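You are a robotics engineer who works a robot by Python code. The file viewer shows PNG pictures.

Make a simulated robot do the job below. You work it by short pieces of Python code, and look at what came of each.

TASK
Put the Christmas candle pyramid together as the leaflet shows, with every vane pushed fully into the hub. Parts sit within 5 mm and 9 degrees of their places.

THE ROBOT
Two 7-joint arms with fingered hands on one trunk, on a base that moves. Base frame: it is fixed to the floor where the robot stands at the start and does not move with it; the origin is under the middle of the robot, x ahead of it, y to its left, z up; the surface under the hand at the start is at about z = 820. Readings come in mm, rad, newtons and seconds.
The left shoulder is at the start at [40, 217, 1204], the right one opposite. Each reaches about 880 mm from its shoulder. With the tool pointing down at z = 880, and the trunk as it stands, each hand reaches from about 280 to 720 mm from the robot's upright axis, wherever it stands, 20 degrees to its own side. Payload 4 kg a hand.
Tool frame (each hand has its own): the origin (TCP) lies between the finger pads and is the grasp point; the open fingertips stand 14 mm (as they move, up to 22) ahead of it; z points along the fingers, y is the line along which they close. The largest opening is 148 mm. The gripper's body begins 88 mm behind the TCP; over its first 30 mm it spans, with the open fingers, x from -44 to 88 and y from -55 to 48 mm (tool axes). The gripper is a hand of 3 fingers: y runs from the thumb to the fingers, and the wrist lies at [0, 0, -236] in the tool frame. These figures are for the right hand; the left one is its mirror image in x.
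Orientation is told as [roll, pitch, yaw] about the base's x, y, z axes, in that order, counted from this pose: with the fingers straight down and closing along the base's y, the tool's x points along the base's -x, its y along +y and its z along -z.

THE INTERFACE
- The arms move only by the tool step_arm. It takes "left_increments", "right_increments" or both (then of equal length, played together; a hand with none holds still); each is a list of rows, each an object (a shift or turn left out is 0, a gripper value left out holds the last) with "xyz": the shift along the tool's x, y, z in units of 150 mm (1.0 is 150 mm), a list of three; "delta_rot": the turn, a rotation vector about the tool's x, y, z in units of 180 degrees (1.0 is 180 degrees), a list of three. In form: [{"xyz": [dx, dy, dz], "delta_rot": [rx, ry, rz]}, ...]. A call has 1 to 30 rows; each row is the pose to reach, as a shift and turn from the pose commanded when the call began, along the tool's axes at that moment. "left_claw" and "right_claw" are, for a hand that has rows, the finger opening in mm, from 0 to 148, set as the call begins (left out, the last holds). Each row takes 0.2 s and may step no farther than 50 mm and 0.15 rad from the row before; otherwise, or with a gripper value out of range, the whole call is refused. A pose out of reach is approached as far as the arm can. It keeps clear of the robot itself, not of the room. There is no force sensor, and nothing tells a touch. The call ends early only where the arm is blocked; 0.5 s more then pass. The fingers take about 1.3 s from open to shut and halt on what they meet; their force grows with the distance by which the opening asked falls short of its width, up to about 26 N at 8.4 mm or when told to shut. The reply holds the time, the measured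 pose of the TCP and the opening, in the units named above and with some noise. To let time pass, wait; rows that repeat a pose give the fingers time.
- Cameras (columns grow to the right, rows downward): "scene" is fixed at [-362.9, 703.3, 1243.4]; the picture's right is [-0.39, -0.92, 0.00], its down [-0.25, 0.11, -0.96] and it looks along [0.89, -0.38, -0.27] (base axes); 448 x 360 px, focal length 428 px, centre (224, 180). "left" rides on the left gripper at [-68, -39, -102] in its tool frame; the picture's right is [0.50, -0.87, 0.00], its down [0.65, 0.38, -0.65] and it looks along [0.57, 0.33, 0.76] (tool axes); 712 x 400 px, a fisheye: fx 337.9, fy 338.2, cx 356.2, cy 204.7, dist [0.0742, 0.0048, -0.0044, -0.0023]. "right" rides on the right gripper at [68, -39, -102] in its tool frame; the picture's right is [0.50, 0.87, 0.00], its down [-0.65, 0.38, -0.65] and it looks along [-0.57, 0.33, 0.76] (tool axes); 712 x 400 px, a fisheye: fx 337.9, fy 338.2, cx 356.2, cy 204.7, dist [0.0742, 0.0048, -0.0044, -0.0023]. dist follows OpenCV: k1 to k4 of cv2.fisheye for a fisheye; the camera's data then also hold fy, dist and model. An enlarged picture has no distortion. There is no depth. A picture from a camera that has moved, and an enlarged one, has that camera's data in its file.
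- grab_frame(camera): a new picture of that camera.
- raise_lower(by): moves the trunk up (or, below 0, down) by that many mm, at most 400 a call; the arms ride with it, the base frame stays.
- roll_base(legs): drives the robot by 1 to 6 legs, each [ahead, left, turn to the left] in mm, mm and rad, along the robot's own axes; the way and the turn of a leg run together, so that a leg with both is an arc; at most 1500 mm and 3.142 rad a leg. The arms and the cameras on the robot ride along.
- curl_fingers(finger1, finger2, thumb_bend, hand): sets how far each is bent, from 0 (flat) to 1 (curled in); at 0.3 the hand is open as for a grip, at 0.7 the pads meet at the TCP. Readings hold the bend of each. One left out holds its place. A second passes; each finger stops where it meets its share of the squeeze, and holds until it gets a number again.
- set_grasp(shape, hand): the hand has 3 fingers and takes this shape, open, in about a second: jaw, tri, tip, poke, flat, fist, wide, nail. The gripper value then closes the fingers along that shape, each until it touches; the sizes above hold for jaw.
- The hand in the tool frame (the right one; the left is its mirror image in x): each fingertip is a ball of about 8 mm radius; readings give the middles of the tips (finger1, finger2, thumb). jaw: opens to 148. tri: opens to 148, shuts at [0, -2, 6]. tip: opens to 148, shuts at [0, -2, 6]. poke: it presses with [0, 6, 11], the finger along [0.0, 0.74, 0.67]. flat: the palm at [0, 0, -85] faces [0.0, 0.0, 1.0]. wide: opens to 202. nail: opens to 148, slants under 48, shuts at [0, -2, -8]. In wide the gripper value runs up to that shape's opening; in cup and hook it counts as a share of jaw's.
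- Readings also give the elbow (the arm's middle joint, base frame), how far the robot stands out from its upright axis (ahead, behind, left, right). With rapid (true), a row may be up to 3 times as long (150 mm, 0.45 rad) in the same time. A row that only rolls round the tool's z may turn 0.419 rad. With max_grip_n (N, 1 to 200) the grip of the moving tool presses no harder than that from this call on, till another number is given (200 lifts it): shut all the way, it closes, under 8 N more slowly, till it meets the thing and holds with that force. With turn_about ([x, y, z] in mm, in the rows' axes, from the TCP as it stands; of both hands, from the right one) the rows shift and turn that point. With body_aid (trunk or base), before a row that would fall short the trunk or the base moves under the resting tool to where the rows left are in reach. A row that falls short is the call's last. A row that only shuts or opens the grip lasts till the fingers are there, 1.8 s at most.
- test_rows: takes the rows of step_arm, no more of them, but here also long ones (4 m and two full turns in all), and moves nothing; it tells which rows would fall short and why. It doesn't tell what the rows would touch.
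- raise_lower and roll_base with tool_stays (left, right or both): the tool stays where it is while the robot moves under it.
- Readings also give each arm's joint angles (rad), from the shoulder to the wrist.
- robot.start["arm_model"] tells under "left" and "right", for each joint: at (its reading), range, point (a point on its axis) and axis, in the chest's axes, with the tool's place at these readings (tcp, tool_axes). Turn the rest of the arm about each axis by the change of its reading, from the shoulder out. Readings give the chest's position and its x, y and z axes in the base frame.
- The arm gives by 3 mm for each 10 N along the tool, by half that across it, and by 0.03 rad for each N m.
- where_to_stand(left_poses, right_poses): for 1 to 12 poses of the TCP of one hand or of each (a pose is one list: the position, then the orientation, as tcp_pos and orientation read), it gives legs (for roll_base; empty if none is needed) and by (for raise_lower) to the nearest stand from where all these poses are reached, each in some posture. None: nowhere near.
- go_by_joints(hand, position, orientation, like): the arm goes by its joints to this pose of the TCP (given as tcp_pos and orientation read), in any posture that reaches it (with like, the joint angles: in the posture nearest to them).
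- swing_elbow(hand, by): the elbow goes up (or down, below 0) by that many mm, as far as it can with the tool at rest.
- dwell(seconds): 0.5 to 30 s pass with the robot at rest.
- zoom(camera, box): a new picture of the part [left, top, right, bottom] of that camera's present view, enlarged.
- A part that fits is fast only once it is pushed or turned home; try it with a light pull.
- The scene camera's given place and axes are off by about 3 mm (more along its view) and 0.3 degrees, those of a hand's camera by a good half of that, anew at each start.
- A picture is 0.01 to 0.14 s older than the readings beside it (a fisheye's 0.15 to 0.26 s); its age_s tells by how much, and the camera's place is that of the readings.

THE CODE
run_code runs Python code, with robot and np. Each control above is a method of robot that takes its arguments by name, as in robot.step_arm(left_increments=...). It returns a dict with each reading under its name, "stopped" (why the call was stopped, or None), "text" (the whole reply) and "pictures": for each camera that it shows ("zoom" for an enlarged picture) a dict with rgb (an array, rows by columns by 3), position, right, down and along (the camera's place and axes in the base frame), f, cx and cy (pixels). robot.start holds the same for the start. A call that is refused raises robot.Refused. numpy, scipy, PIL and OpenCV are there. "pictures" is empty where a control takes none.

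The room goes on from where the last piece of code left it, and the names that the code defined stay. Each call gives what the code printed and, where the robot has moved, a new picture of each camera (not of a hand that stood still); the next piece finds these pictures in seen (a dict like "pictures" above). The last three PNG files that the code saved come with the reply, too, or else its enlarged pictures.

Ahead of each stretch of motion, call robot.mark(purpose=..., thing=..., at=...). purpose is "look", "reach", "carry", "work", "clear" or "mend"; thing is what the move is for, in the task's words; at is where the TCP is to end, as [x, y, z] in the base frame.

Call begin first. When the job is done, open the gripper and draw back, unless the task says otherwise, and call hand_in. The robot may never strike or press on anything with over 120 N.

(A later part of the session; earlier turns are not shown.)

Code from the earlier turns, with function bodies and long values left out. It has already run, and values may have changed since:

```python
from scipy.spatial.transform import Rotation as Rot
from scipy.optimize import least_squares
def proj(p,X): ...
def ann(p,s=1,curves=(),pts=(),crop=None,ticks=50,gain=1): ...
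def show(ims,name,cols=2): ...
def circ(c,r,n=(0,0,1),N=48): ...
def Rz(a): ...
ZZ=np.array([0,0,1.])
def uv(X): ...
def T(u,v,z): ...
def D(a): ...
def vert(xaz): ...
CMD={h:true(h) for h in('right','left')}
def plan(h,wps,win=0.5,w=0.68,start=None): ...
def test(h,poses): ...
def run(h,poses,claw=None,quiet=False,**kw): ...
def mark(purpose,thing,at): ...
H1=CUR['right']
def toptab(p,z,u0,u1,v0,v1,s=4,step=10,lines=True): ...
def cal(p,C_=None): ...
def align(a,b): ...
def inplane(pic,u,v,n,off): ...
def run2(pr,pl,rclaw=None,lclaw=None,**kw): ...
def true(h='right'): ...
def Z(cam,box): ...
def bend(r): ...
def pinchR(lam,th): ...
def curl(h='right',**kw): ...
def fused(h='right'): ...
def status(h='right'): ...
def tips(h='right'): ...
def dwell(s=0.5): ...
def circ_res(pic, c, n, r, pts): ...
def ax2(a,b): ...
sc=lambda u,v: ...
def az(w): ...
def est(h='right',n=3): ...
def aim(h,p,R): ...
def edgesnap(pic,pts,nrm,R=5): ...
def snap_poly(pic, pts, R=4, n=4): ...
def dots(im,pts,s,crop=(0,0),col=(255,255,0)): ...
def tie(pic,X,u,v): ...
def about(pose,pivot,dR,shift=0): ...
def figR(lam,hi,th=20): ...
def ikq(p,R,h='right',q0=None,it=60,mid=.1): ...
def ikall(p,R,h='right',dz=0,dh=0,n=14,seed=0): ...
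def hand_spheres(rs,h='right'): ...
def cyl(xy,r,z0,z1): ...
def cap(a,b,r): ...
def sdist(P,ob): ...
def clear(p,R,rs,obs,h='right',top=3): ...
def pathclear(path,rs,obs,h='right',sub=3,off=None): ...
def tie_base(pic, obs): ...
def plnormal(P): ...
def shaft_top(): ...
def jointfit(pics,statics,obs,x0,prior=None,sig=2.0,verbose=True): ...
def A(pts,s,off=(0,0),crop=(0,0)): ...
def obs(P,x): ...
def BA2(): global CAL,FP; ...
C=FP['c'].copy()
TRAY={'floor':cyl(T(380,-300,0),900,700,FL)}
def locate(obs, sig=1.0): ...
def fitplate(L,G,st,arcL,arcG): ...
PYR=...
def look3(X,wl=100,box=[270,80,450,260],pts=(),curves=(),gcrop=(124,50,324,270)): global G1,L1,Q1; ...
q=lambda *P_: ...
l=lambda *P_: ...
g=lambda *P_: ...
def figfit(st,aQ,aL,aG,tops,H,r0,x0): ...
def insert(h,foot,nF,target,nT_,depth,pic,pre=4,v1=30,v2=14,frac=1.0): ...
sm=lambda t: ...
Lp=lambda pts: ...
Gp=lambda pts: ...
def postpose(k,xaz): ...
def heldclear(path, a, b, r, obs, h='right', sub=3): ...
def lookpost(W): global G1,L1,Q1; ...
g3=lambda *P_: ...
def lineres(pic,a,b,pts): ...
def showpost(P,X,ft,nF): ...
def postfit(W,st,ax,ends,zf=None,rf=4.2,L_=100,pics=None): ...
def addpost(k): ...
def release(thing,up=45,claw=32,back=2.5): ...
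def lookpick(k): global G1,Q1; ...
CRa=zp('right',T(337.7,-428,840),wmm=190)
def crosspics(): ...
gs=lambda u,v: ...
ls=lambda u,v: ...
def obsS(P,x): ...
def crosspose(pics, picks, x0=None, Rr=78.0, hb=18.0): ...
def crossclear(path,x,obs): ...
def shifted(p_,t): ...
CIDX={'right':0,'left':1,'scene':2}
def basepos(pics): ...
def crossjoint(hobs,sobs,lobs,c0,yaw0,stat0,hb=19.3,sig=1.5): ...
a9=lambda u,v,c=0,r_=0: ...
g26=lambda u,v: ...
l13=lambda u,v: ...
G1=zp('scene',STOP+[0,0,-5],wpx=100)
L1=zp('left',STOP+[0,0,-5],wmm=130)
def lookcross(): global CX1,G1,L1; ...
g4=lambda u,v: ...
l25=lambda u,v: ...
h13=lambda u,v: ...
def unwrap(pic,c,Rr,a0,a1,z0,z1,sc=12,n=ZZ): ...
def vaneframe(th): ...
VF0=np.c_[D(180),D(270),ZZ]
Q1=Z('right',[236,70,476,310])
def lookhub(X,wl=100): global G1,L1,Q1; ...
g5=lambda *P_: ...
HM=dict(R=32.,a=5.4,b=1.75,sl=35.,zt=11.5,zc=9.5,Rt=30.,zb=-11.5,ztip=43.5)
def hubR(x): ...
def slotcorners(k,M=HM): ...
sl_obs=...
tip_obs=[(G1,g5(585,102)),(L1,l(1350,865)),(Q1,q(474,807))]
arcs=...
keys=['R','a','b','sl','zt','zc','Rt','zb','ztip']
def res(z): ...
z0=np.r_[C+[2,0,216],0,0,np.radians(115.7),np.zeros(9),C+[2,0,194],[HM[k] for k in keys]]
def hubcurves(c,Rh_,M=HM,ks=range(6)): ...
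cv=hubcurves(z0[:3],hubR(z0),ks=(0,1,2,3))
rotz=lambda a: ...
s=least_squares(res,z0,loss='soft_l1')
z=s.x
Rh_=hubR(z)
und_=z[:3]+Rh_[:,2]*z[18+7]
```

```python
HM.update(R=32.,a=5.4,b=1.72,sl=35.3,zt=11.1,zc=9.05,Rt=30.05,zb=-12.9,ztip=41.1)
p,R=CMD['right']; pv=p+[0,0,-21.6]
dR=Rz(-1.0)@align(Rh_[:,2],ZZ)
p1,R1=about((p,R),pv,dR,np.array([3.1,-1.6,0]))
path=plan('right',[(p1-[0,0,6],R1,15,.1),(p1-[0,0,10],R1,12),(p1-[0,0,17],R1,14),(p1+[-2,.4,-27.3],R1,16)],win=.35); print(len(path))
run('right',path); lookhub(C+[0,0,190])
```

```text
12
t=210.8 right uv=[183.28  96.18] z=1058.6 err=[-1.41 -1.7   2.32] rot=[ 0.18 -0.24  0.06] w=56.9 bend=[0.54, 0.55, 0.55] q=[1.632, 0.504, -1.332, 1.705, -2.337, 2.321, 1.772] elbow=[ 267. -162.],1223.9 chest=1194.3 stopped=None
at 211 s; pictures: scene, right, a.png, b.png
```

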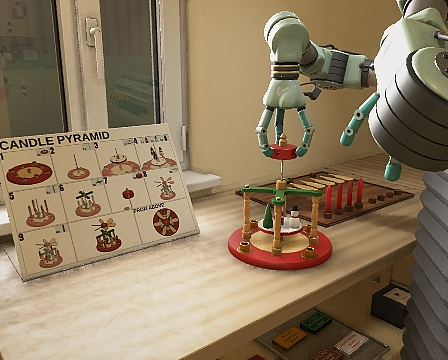

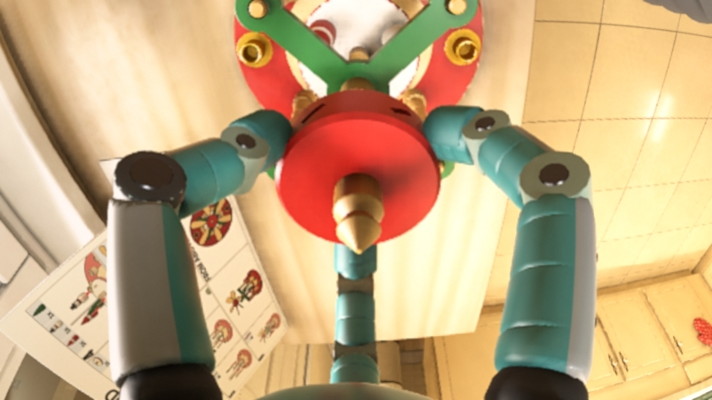

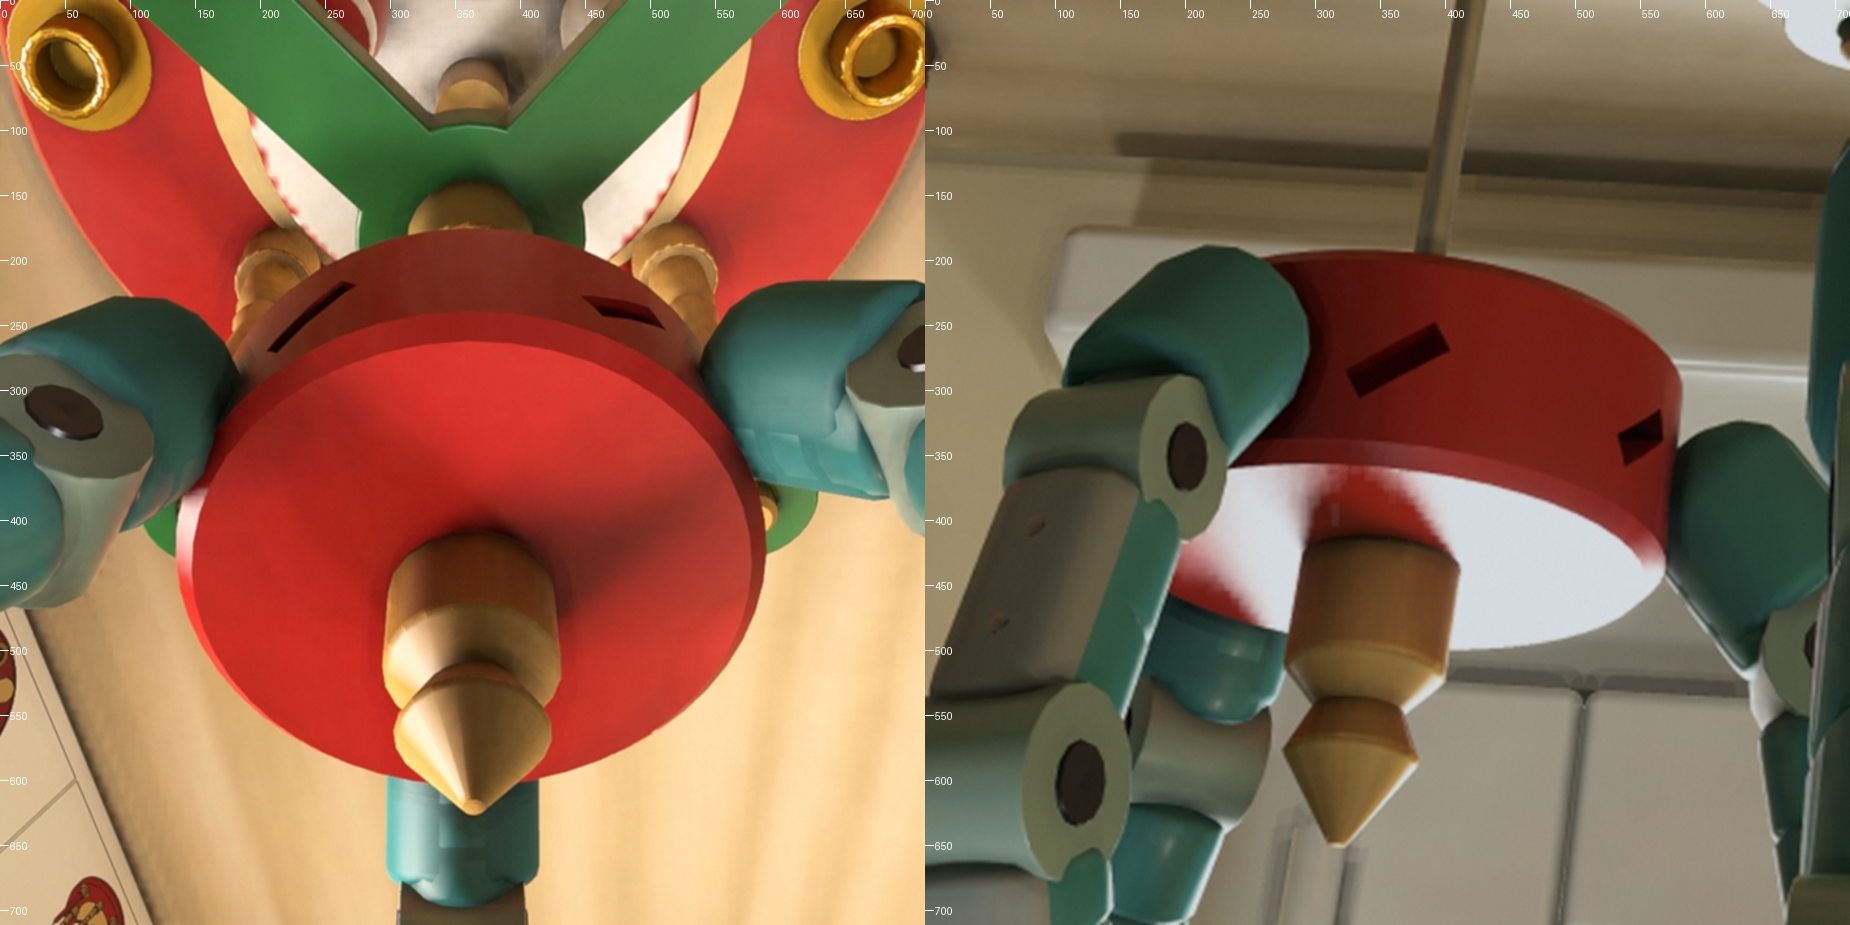

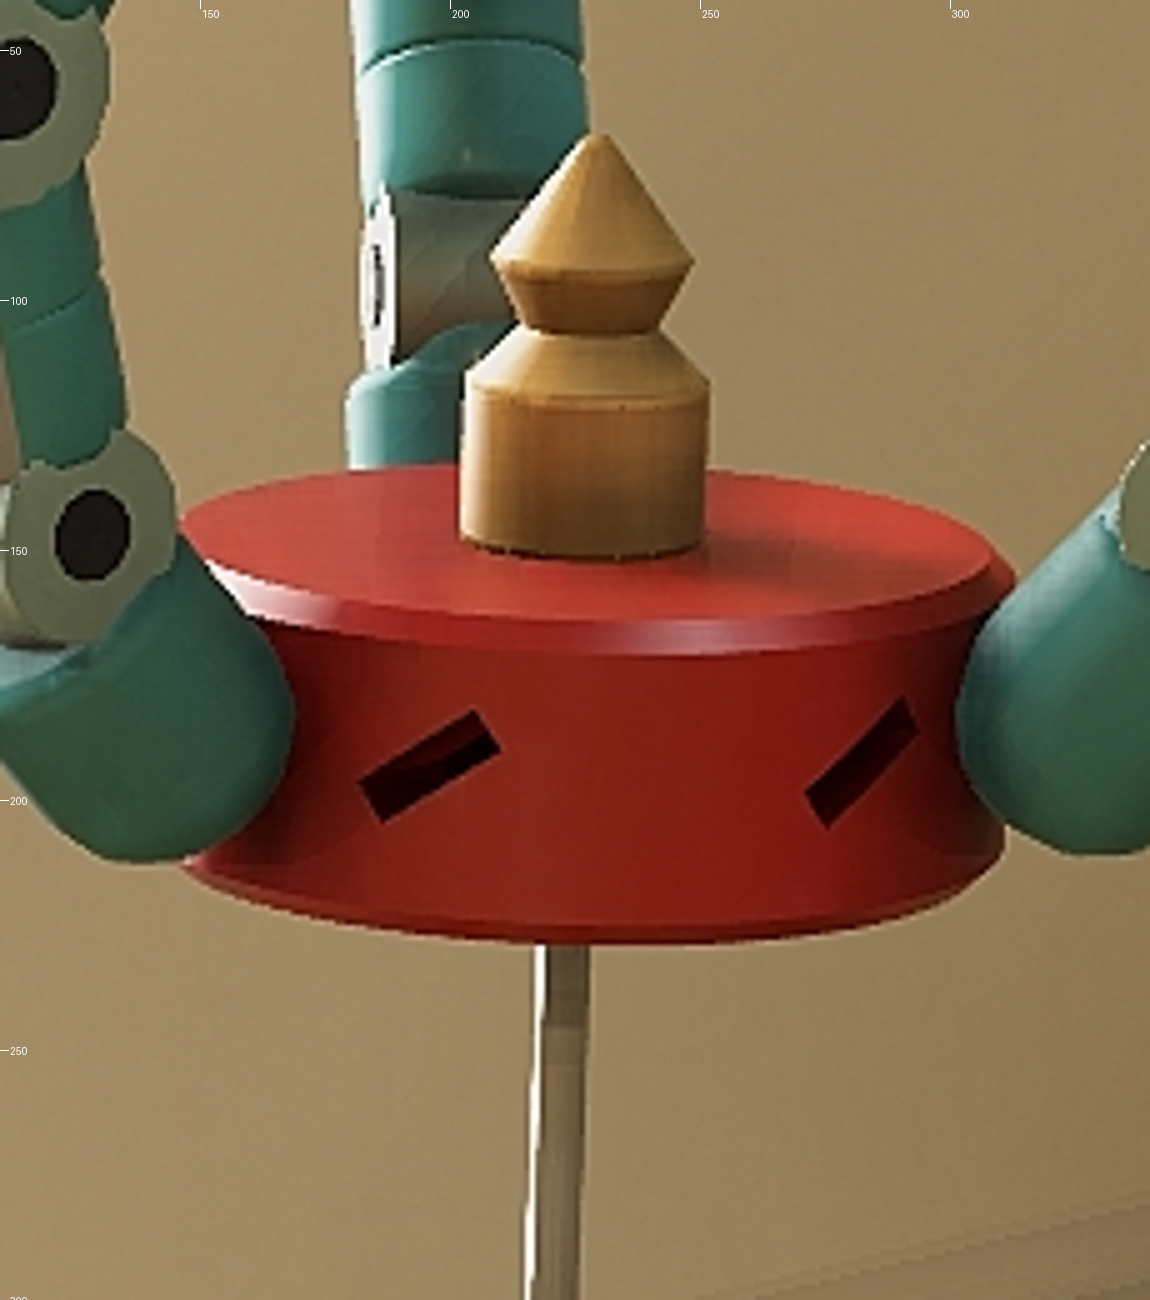

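```python
Qp=Q1; Gp_=G1
p,R=CMD['right']
run('right',plan('right',[(p+[-.5,.6,-6.5],R,12)],win=.3)); lookhub(C+[0,0,190])
```

```text
t=212.4 right uv=[183.09  97.68] z=1052.3 err=[-1.47 -0.9   2.44] rot=[ 0.19 -0.18  0.03] w=57.1 bend=[0.54, 0.55, 0.55] q=[1.62, 0.503, -1.333, 1.703, -2.342, 2.313, 1.777] elbow=[ 267. -161.],1218.7 chest=1194.4 stopped=None
at 212 s; pictures: scene, right, a.png, b.png
```

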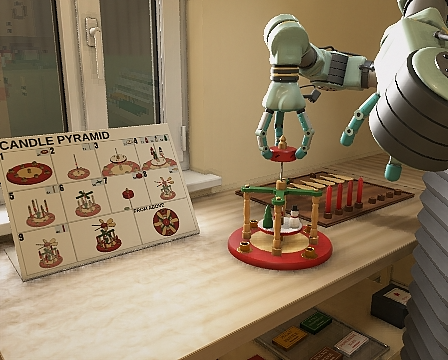

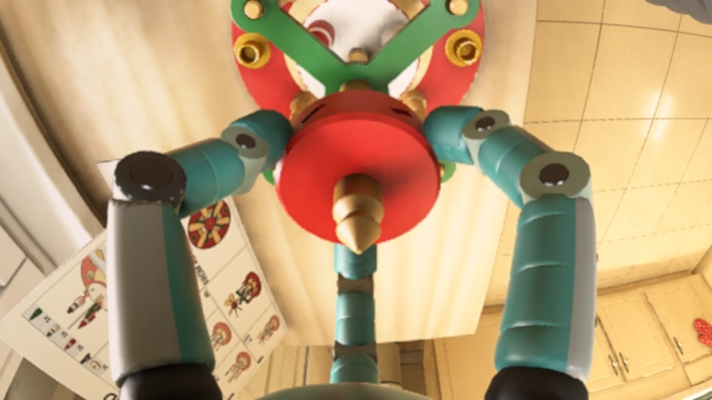

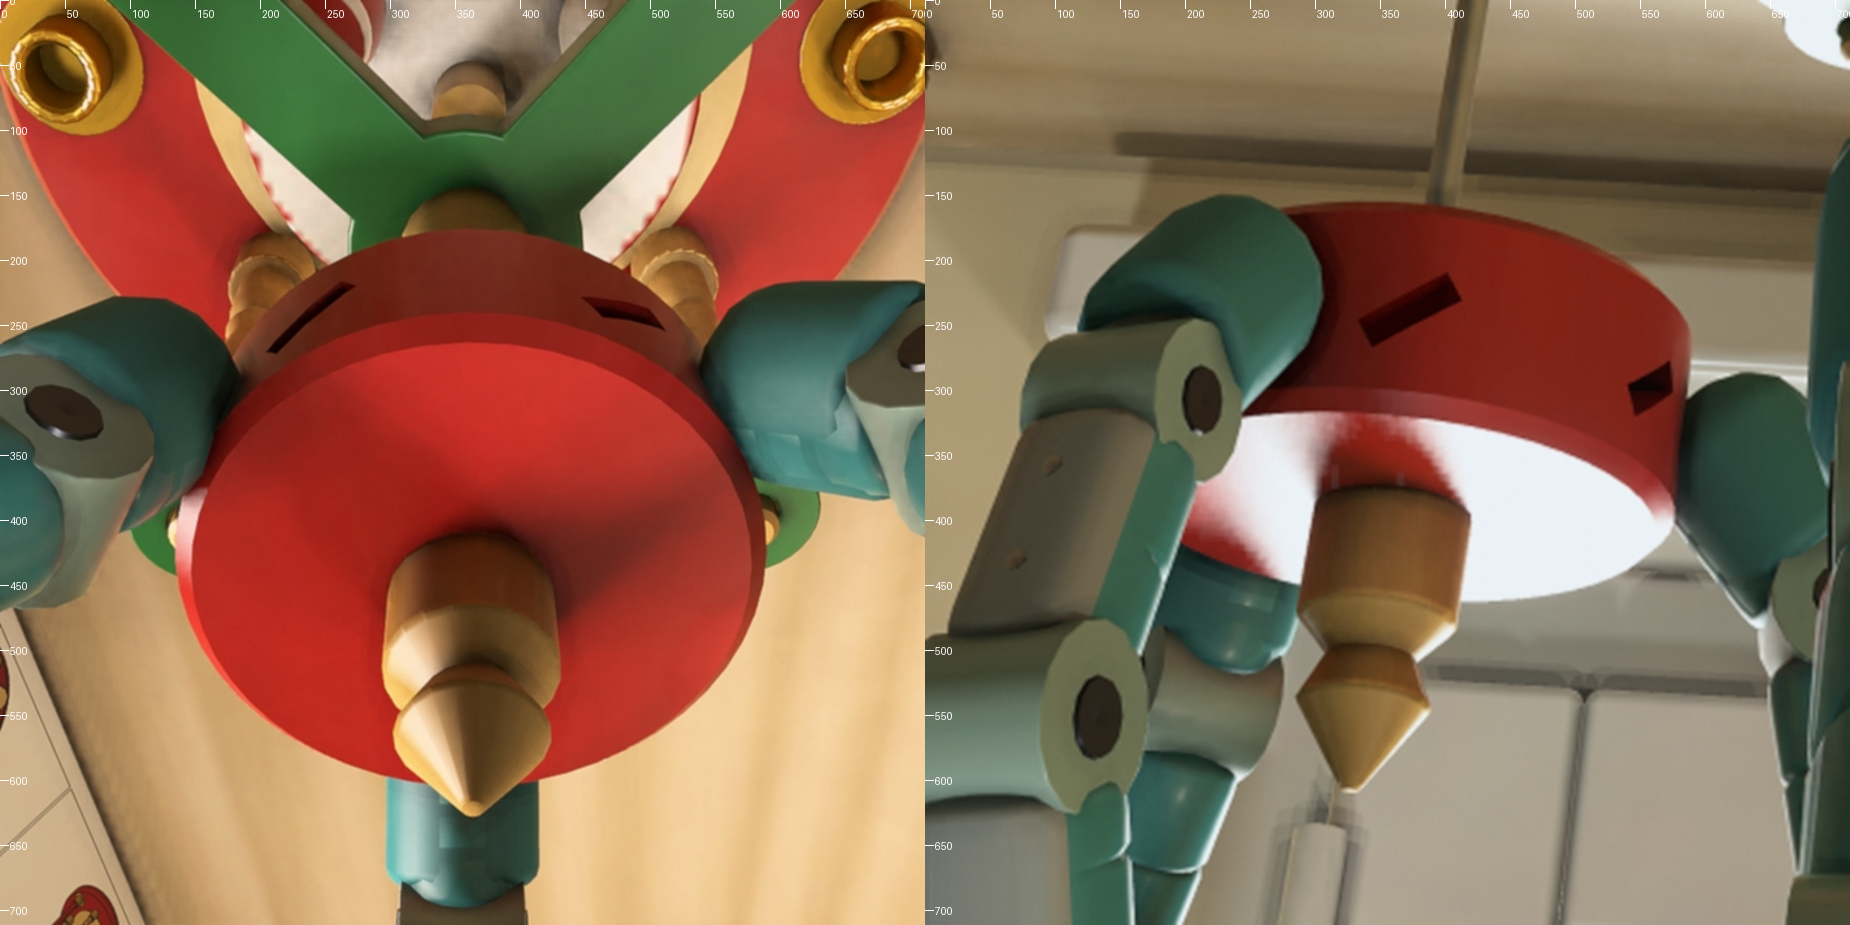

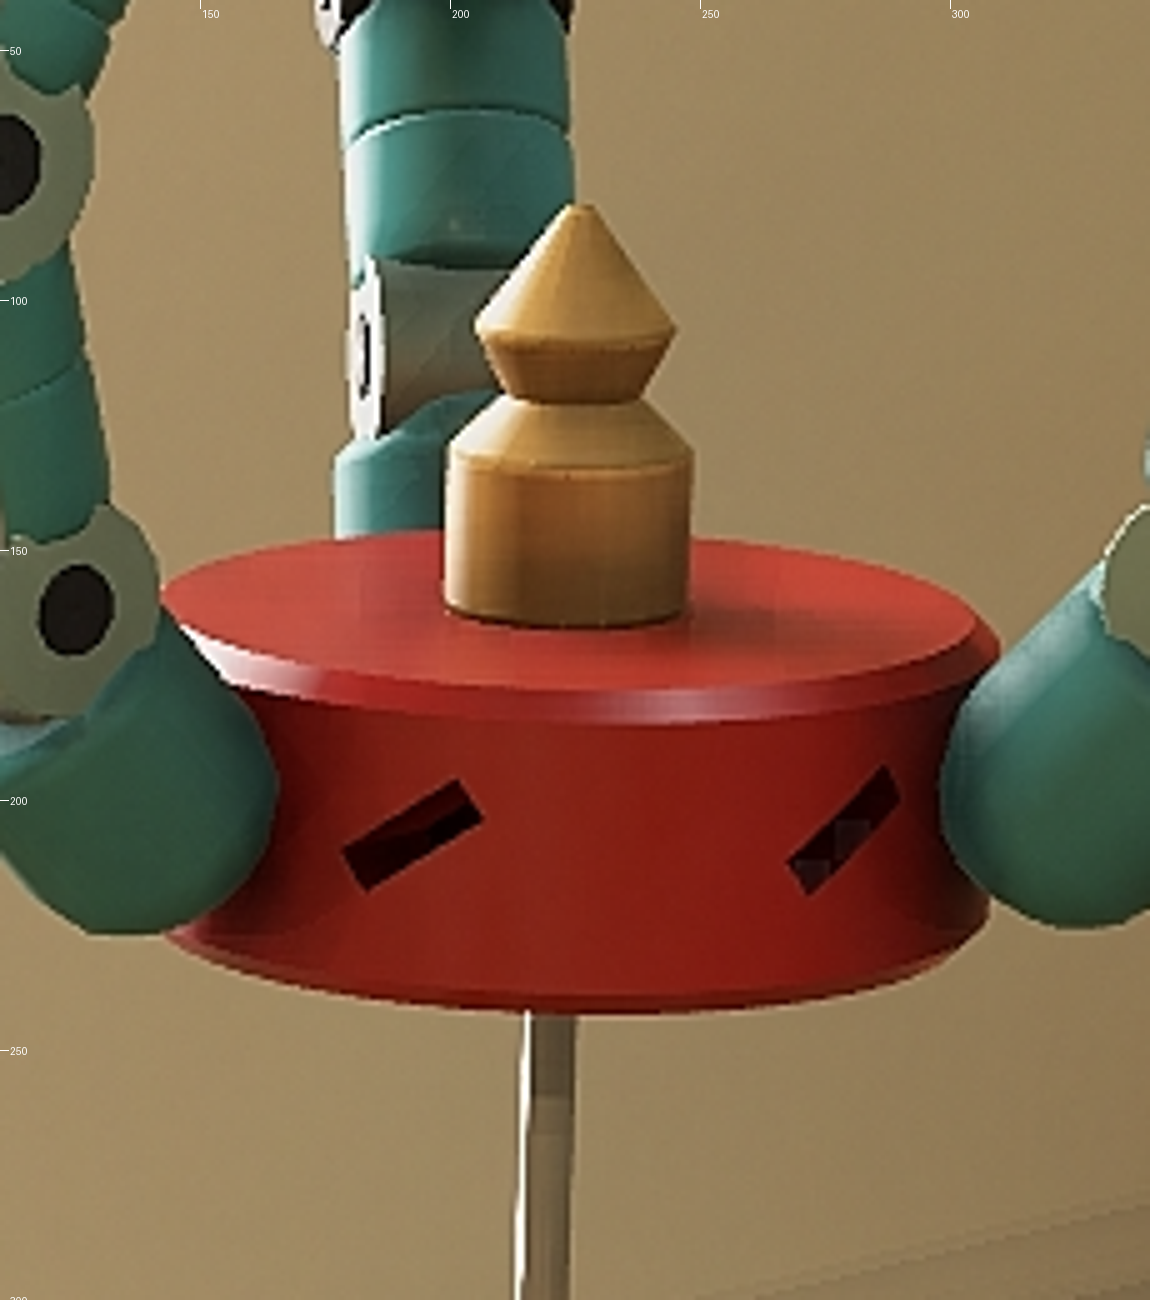

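```python
p,R=CMD['right']
run('right',plan('right',[(p+[0,0,-3],R,8)],win=.3)); lookhub(C+[0,0,190])
```

```text
t=213.3 right uv=[183.31  96.51] z=1052.2 err=[-0.97 -1.98  5.36] rot=[ 0.31 -0.22  0.05] w=56.9 bend=[0.55, 0.55, 0.55] q=[1.618, 0.503, -1.332, 1.707, -2.342, 2.311, 1.778] elbow=[ 266. -162.],1217.8 chest=1195.3 stopped=None
at 213 s; pictures: scene, a.png, b.png
```

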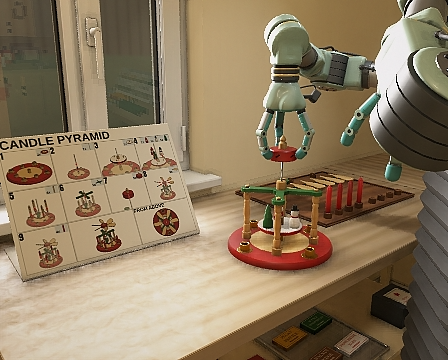

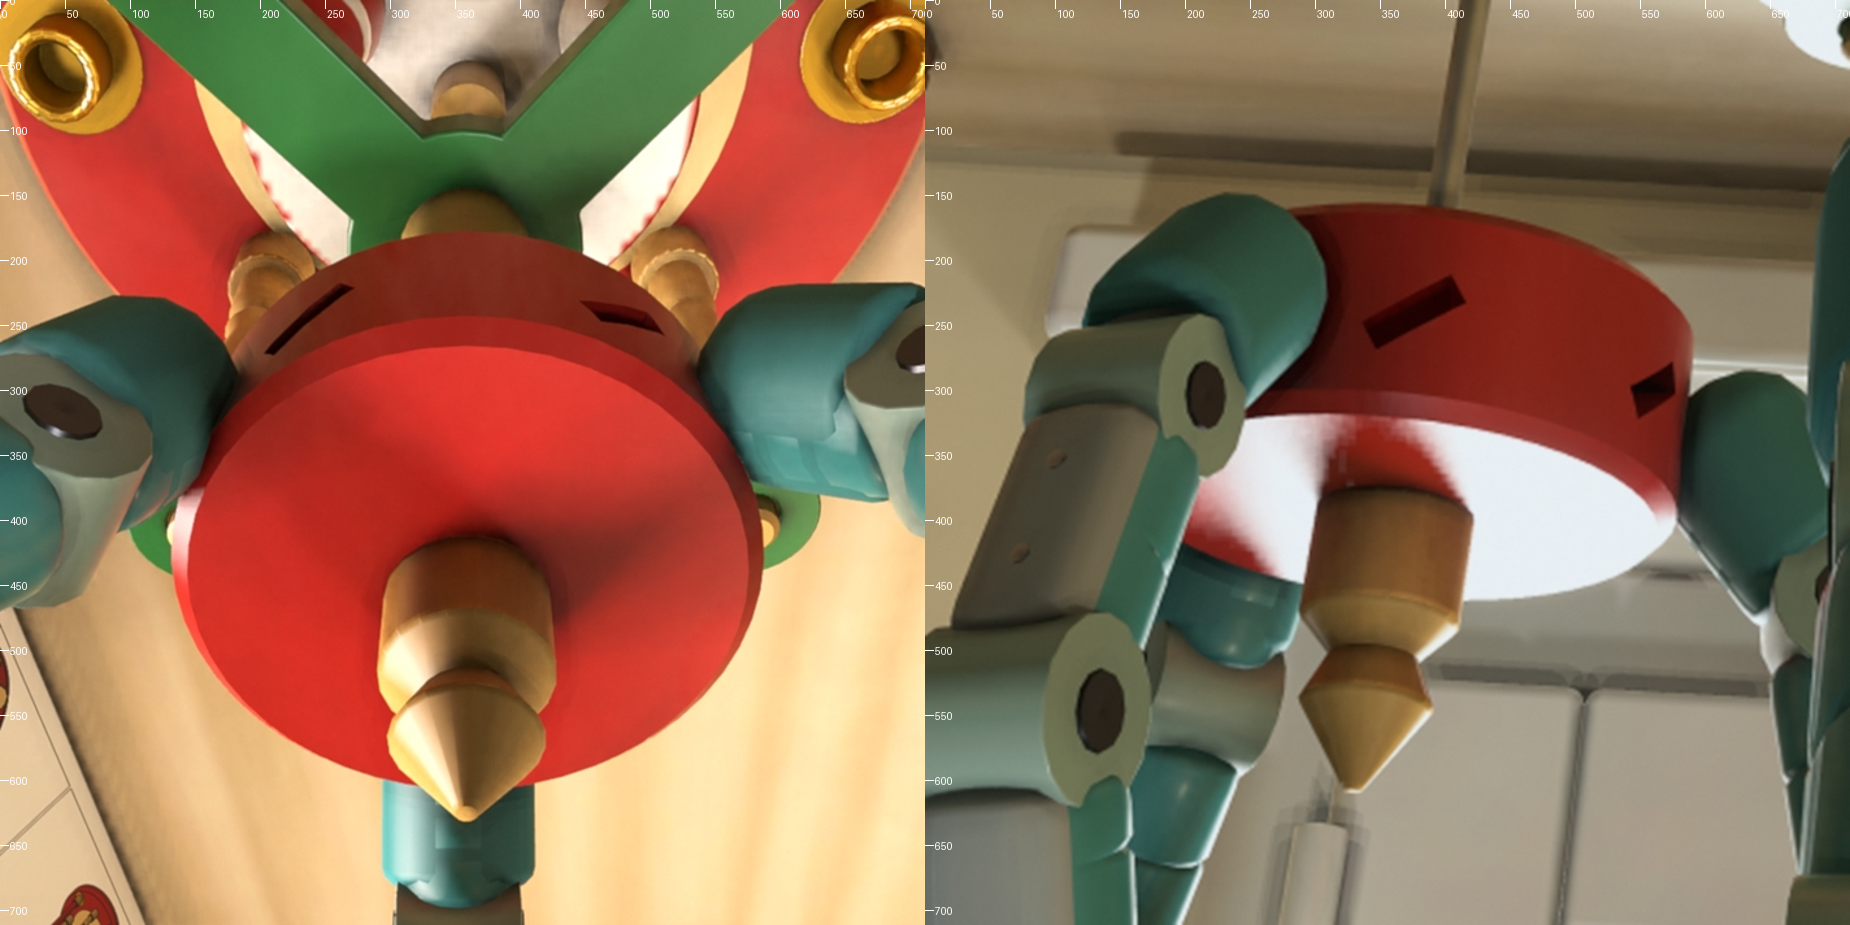

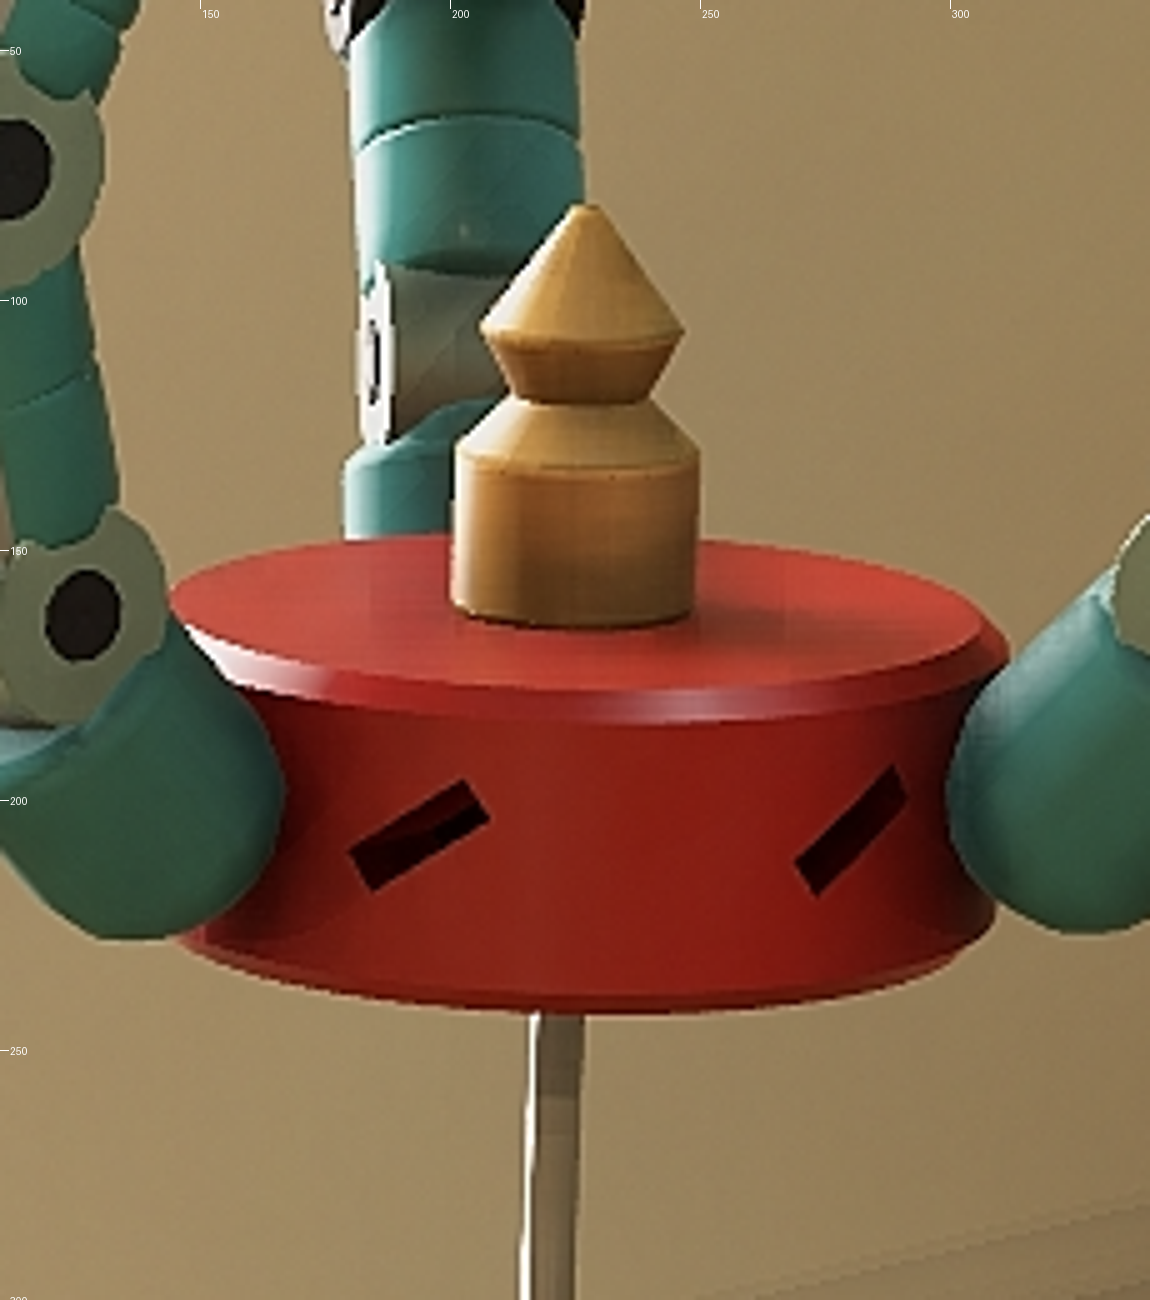

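```python
print(uv(FP['traycorner']),FP['traycorner'][2])
ims=[toptab(cal(H1),835,380,600,-560,-380,s=4),toptab(cal(CRa),835,380,600,-560,-380,s=4)]
show(ims,'a.png')
SL=35.3; ZH=1046.
RV=vert(181.5); RREL=VF0.T@RV; CEN=np.array([73.6,-6.5,0])   # hand axis in vane coords (s,w,n)
for v_ in (-232.3,-492.8): print('tray',v_,ikall(T(517.5,v_,834.3)+VF0@(CEN+[0,0,6]),RV))
for th in (135,143,150,175,203):
    F=vaneframe(th); p_=C*[1,1,0]+[0,0,ZH]+F@(CEN+[35,0,6]); print(th,ikall(p_,F@RREL,n=8))
```

```text
[570.25 -83.07] 830.4695227081553
tray -232.3 [ 1.35  1.23 -1.66  1.38 -2.02  1.5   2.06] e=0.0 mg=0.84 elb=[ 265. -423.],1161
tray -492.8 [ 1.09  1.61 -1.58  1.19 -1.73  1.33  1.5 ] e=0.0 mg=0.95 elb=[ 194. -540.],1189
135 [ 1.75 -0.12 -2.07  0.52 -1.78  2.66  2.64] e=0.0 mg=0.21 elb=[124.  10.],1248
143 [ 1.79 -0.1  -2.07  0.66 -1.75  2.58  2.65] e=0.0 mg=0.28 elb=[127.   5.],1260
150 [ 1.81 -0.09 -2.05  0.78 -1.74  2.54  2.65] e=0.0 mg=0.31 elb=[131.   1.],1269
175 [ 1.9  -0.04 -2.03  1.18 -1.73  2.37  2.61] e=0.0 mg=0.36 elb=[139. -16.],1302
203 [ 1.99  0.04 -2.    1.61 -1.81  2.24  2.51] e=0.0 mg=0.44 elb=[153. -41.],1333
at 213 s; pictures: a.png
```

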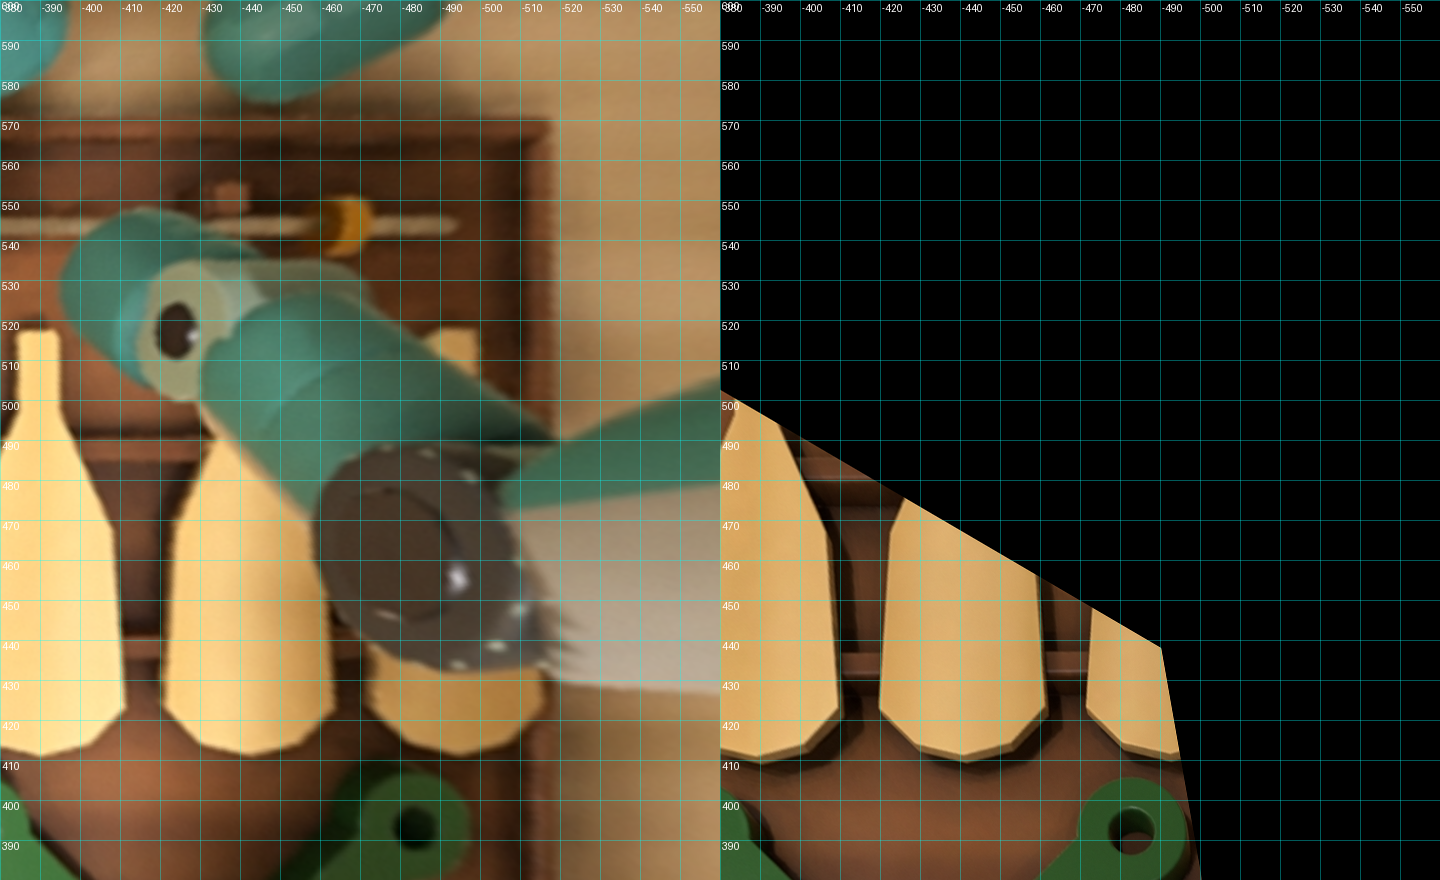

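```python
TH=128.
p,R=CMD['right']; pv=p+R@np.array([0,0,0.])
hubc=p+np.array([-1.2,-1.2,0])
mark('work','hub',p+[0,0,3.3])
run('right',plan('right',[(p+[0,0,3.0],Rz(3)@R,15),(p+[0,0,3.3],Rz(12.3)@R,15,.5)],win=.3),quiet=True)
PYR['hub']=cyl(C,33,1033,1057.5); PYR['knob']=cyl(C,10,1057,1088); TRAY.pop('hub',None); TRAY.pop('knob',None)
p,R=CMD['right']
path=plan('right',[(p+[0,0,.3],R,1),(p+[0,0,20],R,90),(p+[0,0,50],R,150)],win=.3)
mark('clear','hub',path[-1][0]); run('right',path,claw=80,quiet=True)
VV=[-232.3,-284.4,-336.5,-388.6,-440.7,-492.8]; S0=58.5; RV=vert(210); ERR=np.array([-1.6,-1.3,.5])
ph=T(517.5-S0,VV[0],834.3+8.5+16)-ERR
w=[(p+D(320)*70+[0,0,58],R,200),(T(360,-110,1020),vert(225),240),(T(450,-222,915),RV,240),(ph+[0,0,14],RV,160),(ph,RV,70)]
path=plan('right',w,win=.45); pc=pathclear(path,48,PYR); pc2=pathclear(path,48,TRAY); print(len(path),pc[:3],pc2[:3])
r=test('right',path)
assert 'every row' in r['text'] and pc[0][0]>8
mark('reach','first vane',ph-[0,0,16]); run('right',path[:4],quiet=True) if False else None
run('right',path,claw=80)
lookhub(C+[0,0,190])
```

```text
15 [(18.0, 'knob', 'f2t', 1), (32.8, 'hub', 'f2t', 0), (45.5, 'shaft', 'f2t', 1)] [(21.8, 'floor', 'f1t', 14), (110.3, 'cand0', 'f1t', 8), (111.7, 'wick0', 'f1t', 7)]
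15 rows: every row is in reach
right fingertips at the last pose, as now bent (base frame): [[751.0, -48.0, 853.0], [810.0, 8.0, 854.0], [830.0, -71.0, 853.0]]
t=221.5 right uv=[ 458.99 -232.89] z=859.8 err=[-1.46 -1.87  1.54] rot=[ 0.03  0.25 -0.03] w=79.3 bend=[0.48, 0.49, 0.49] q=[1.206, 1.241, -1.379, 1.349, -2.152, 1.667, 1.44] elbow=[ 260. -430.],1152.1 chest=1195.3 stopped=None
at 221 s; pictures: scene, right, a.png, b.png
```

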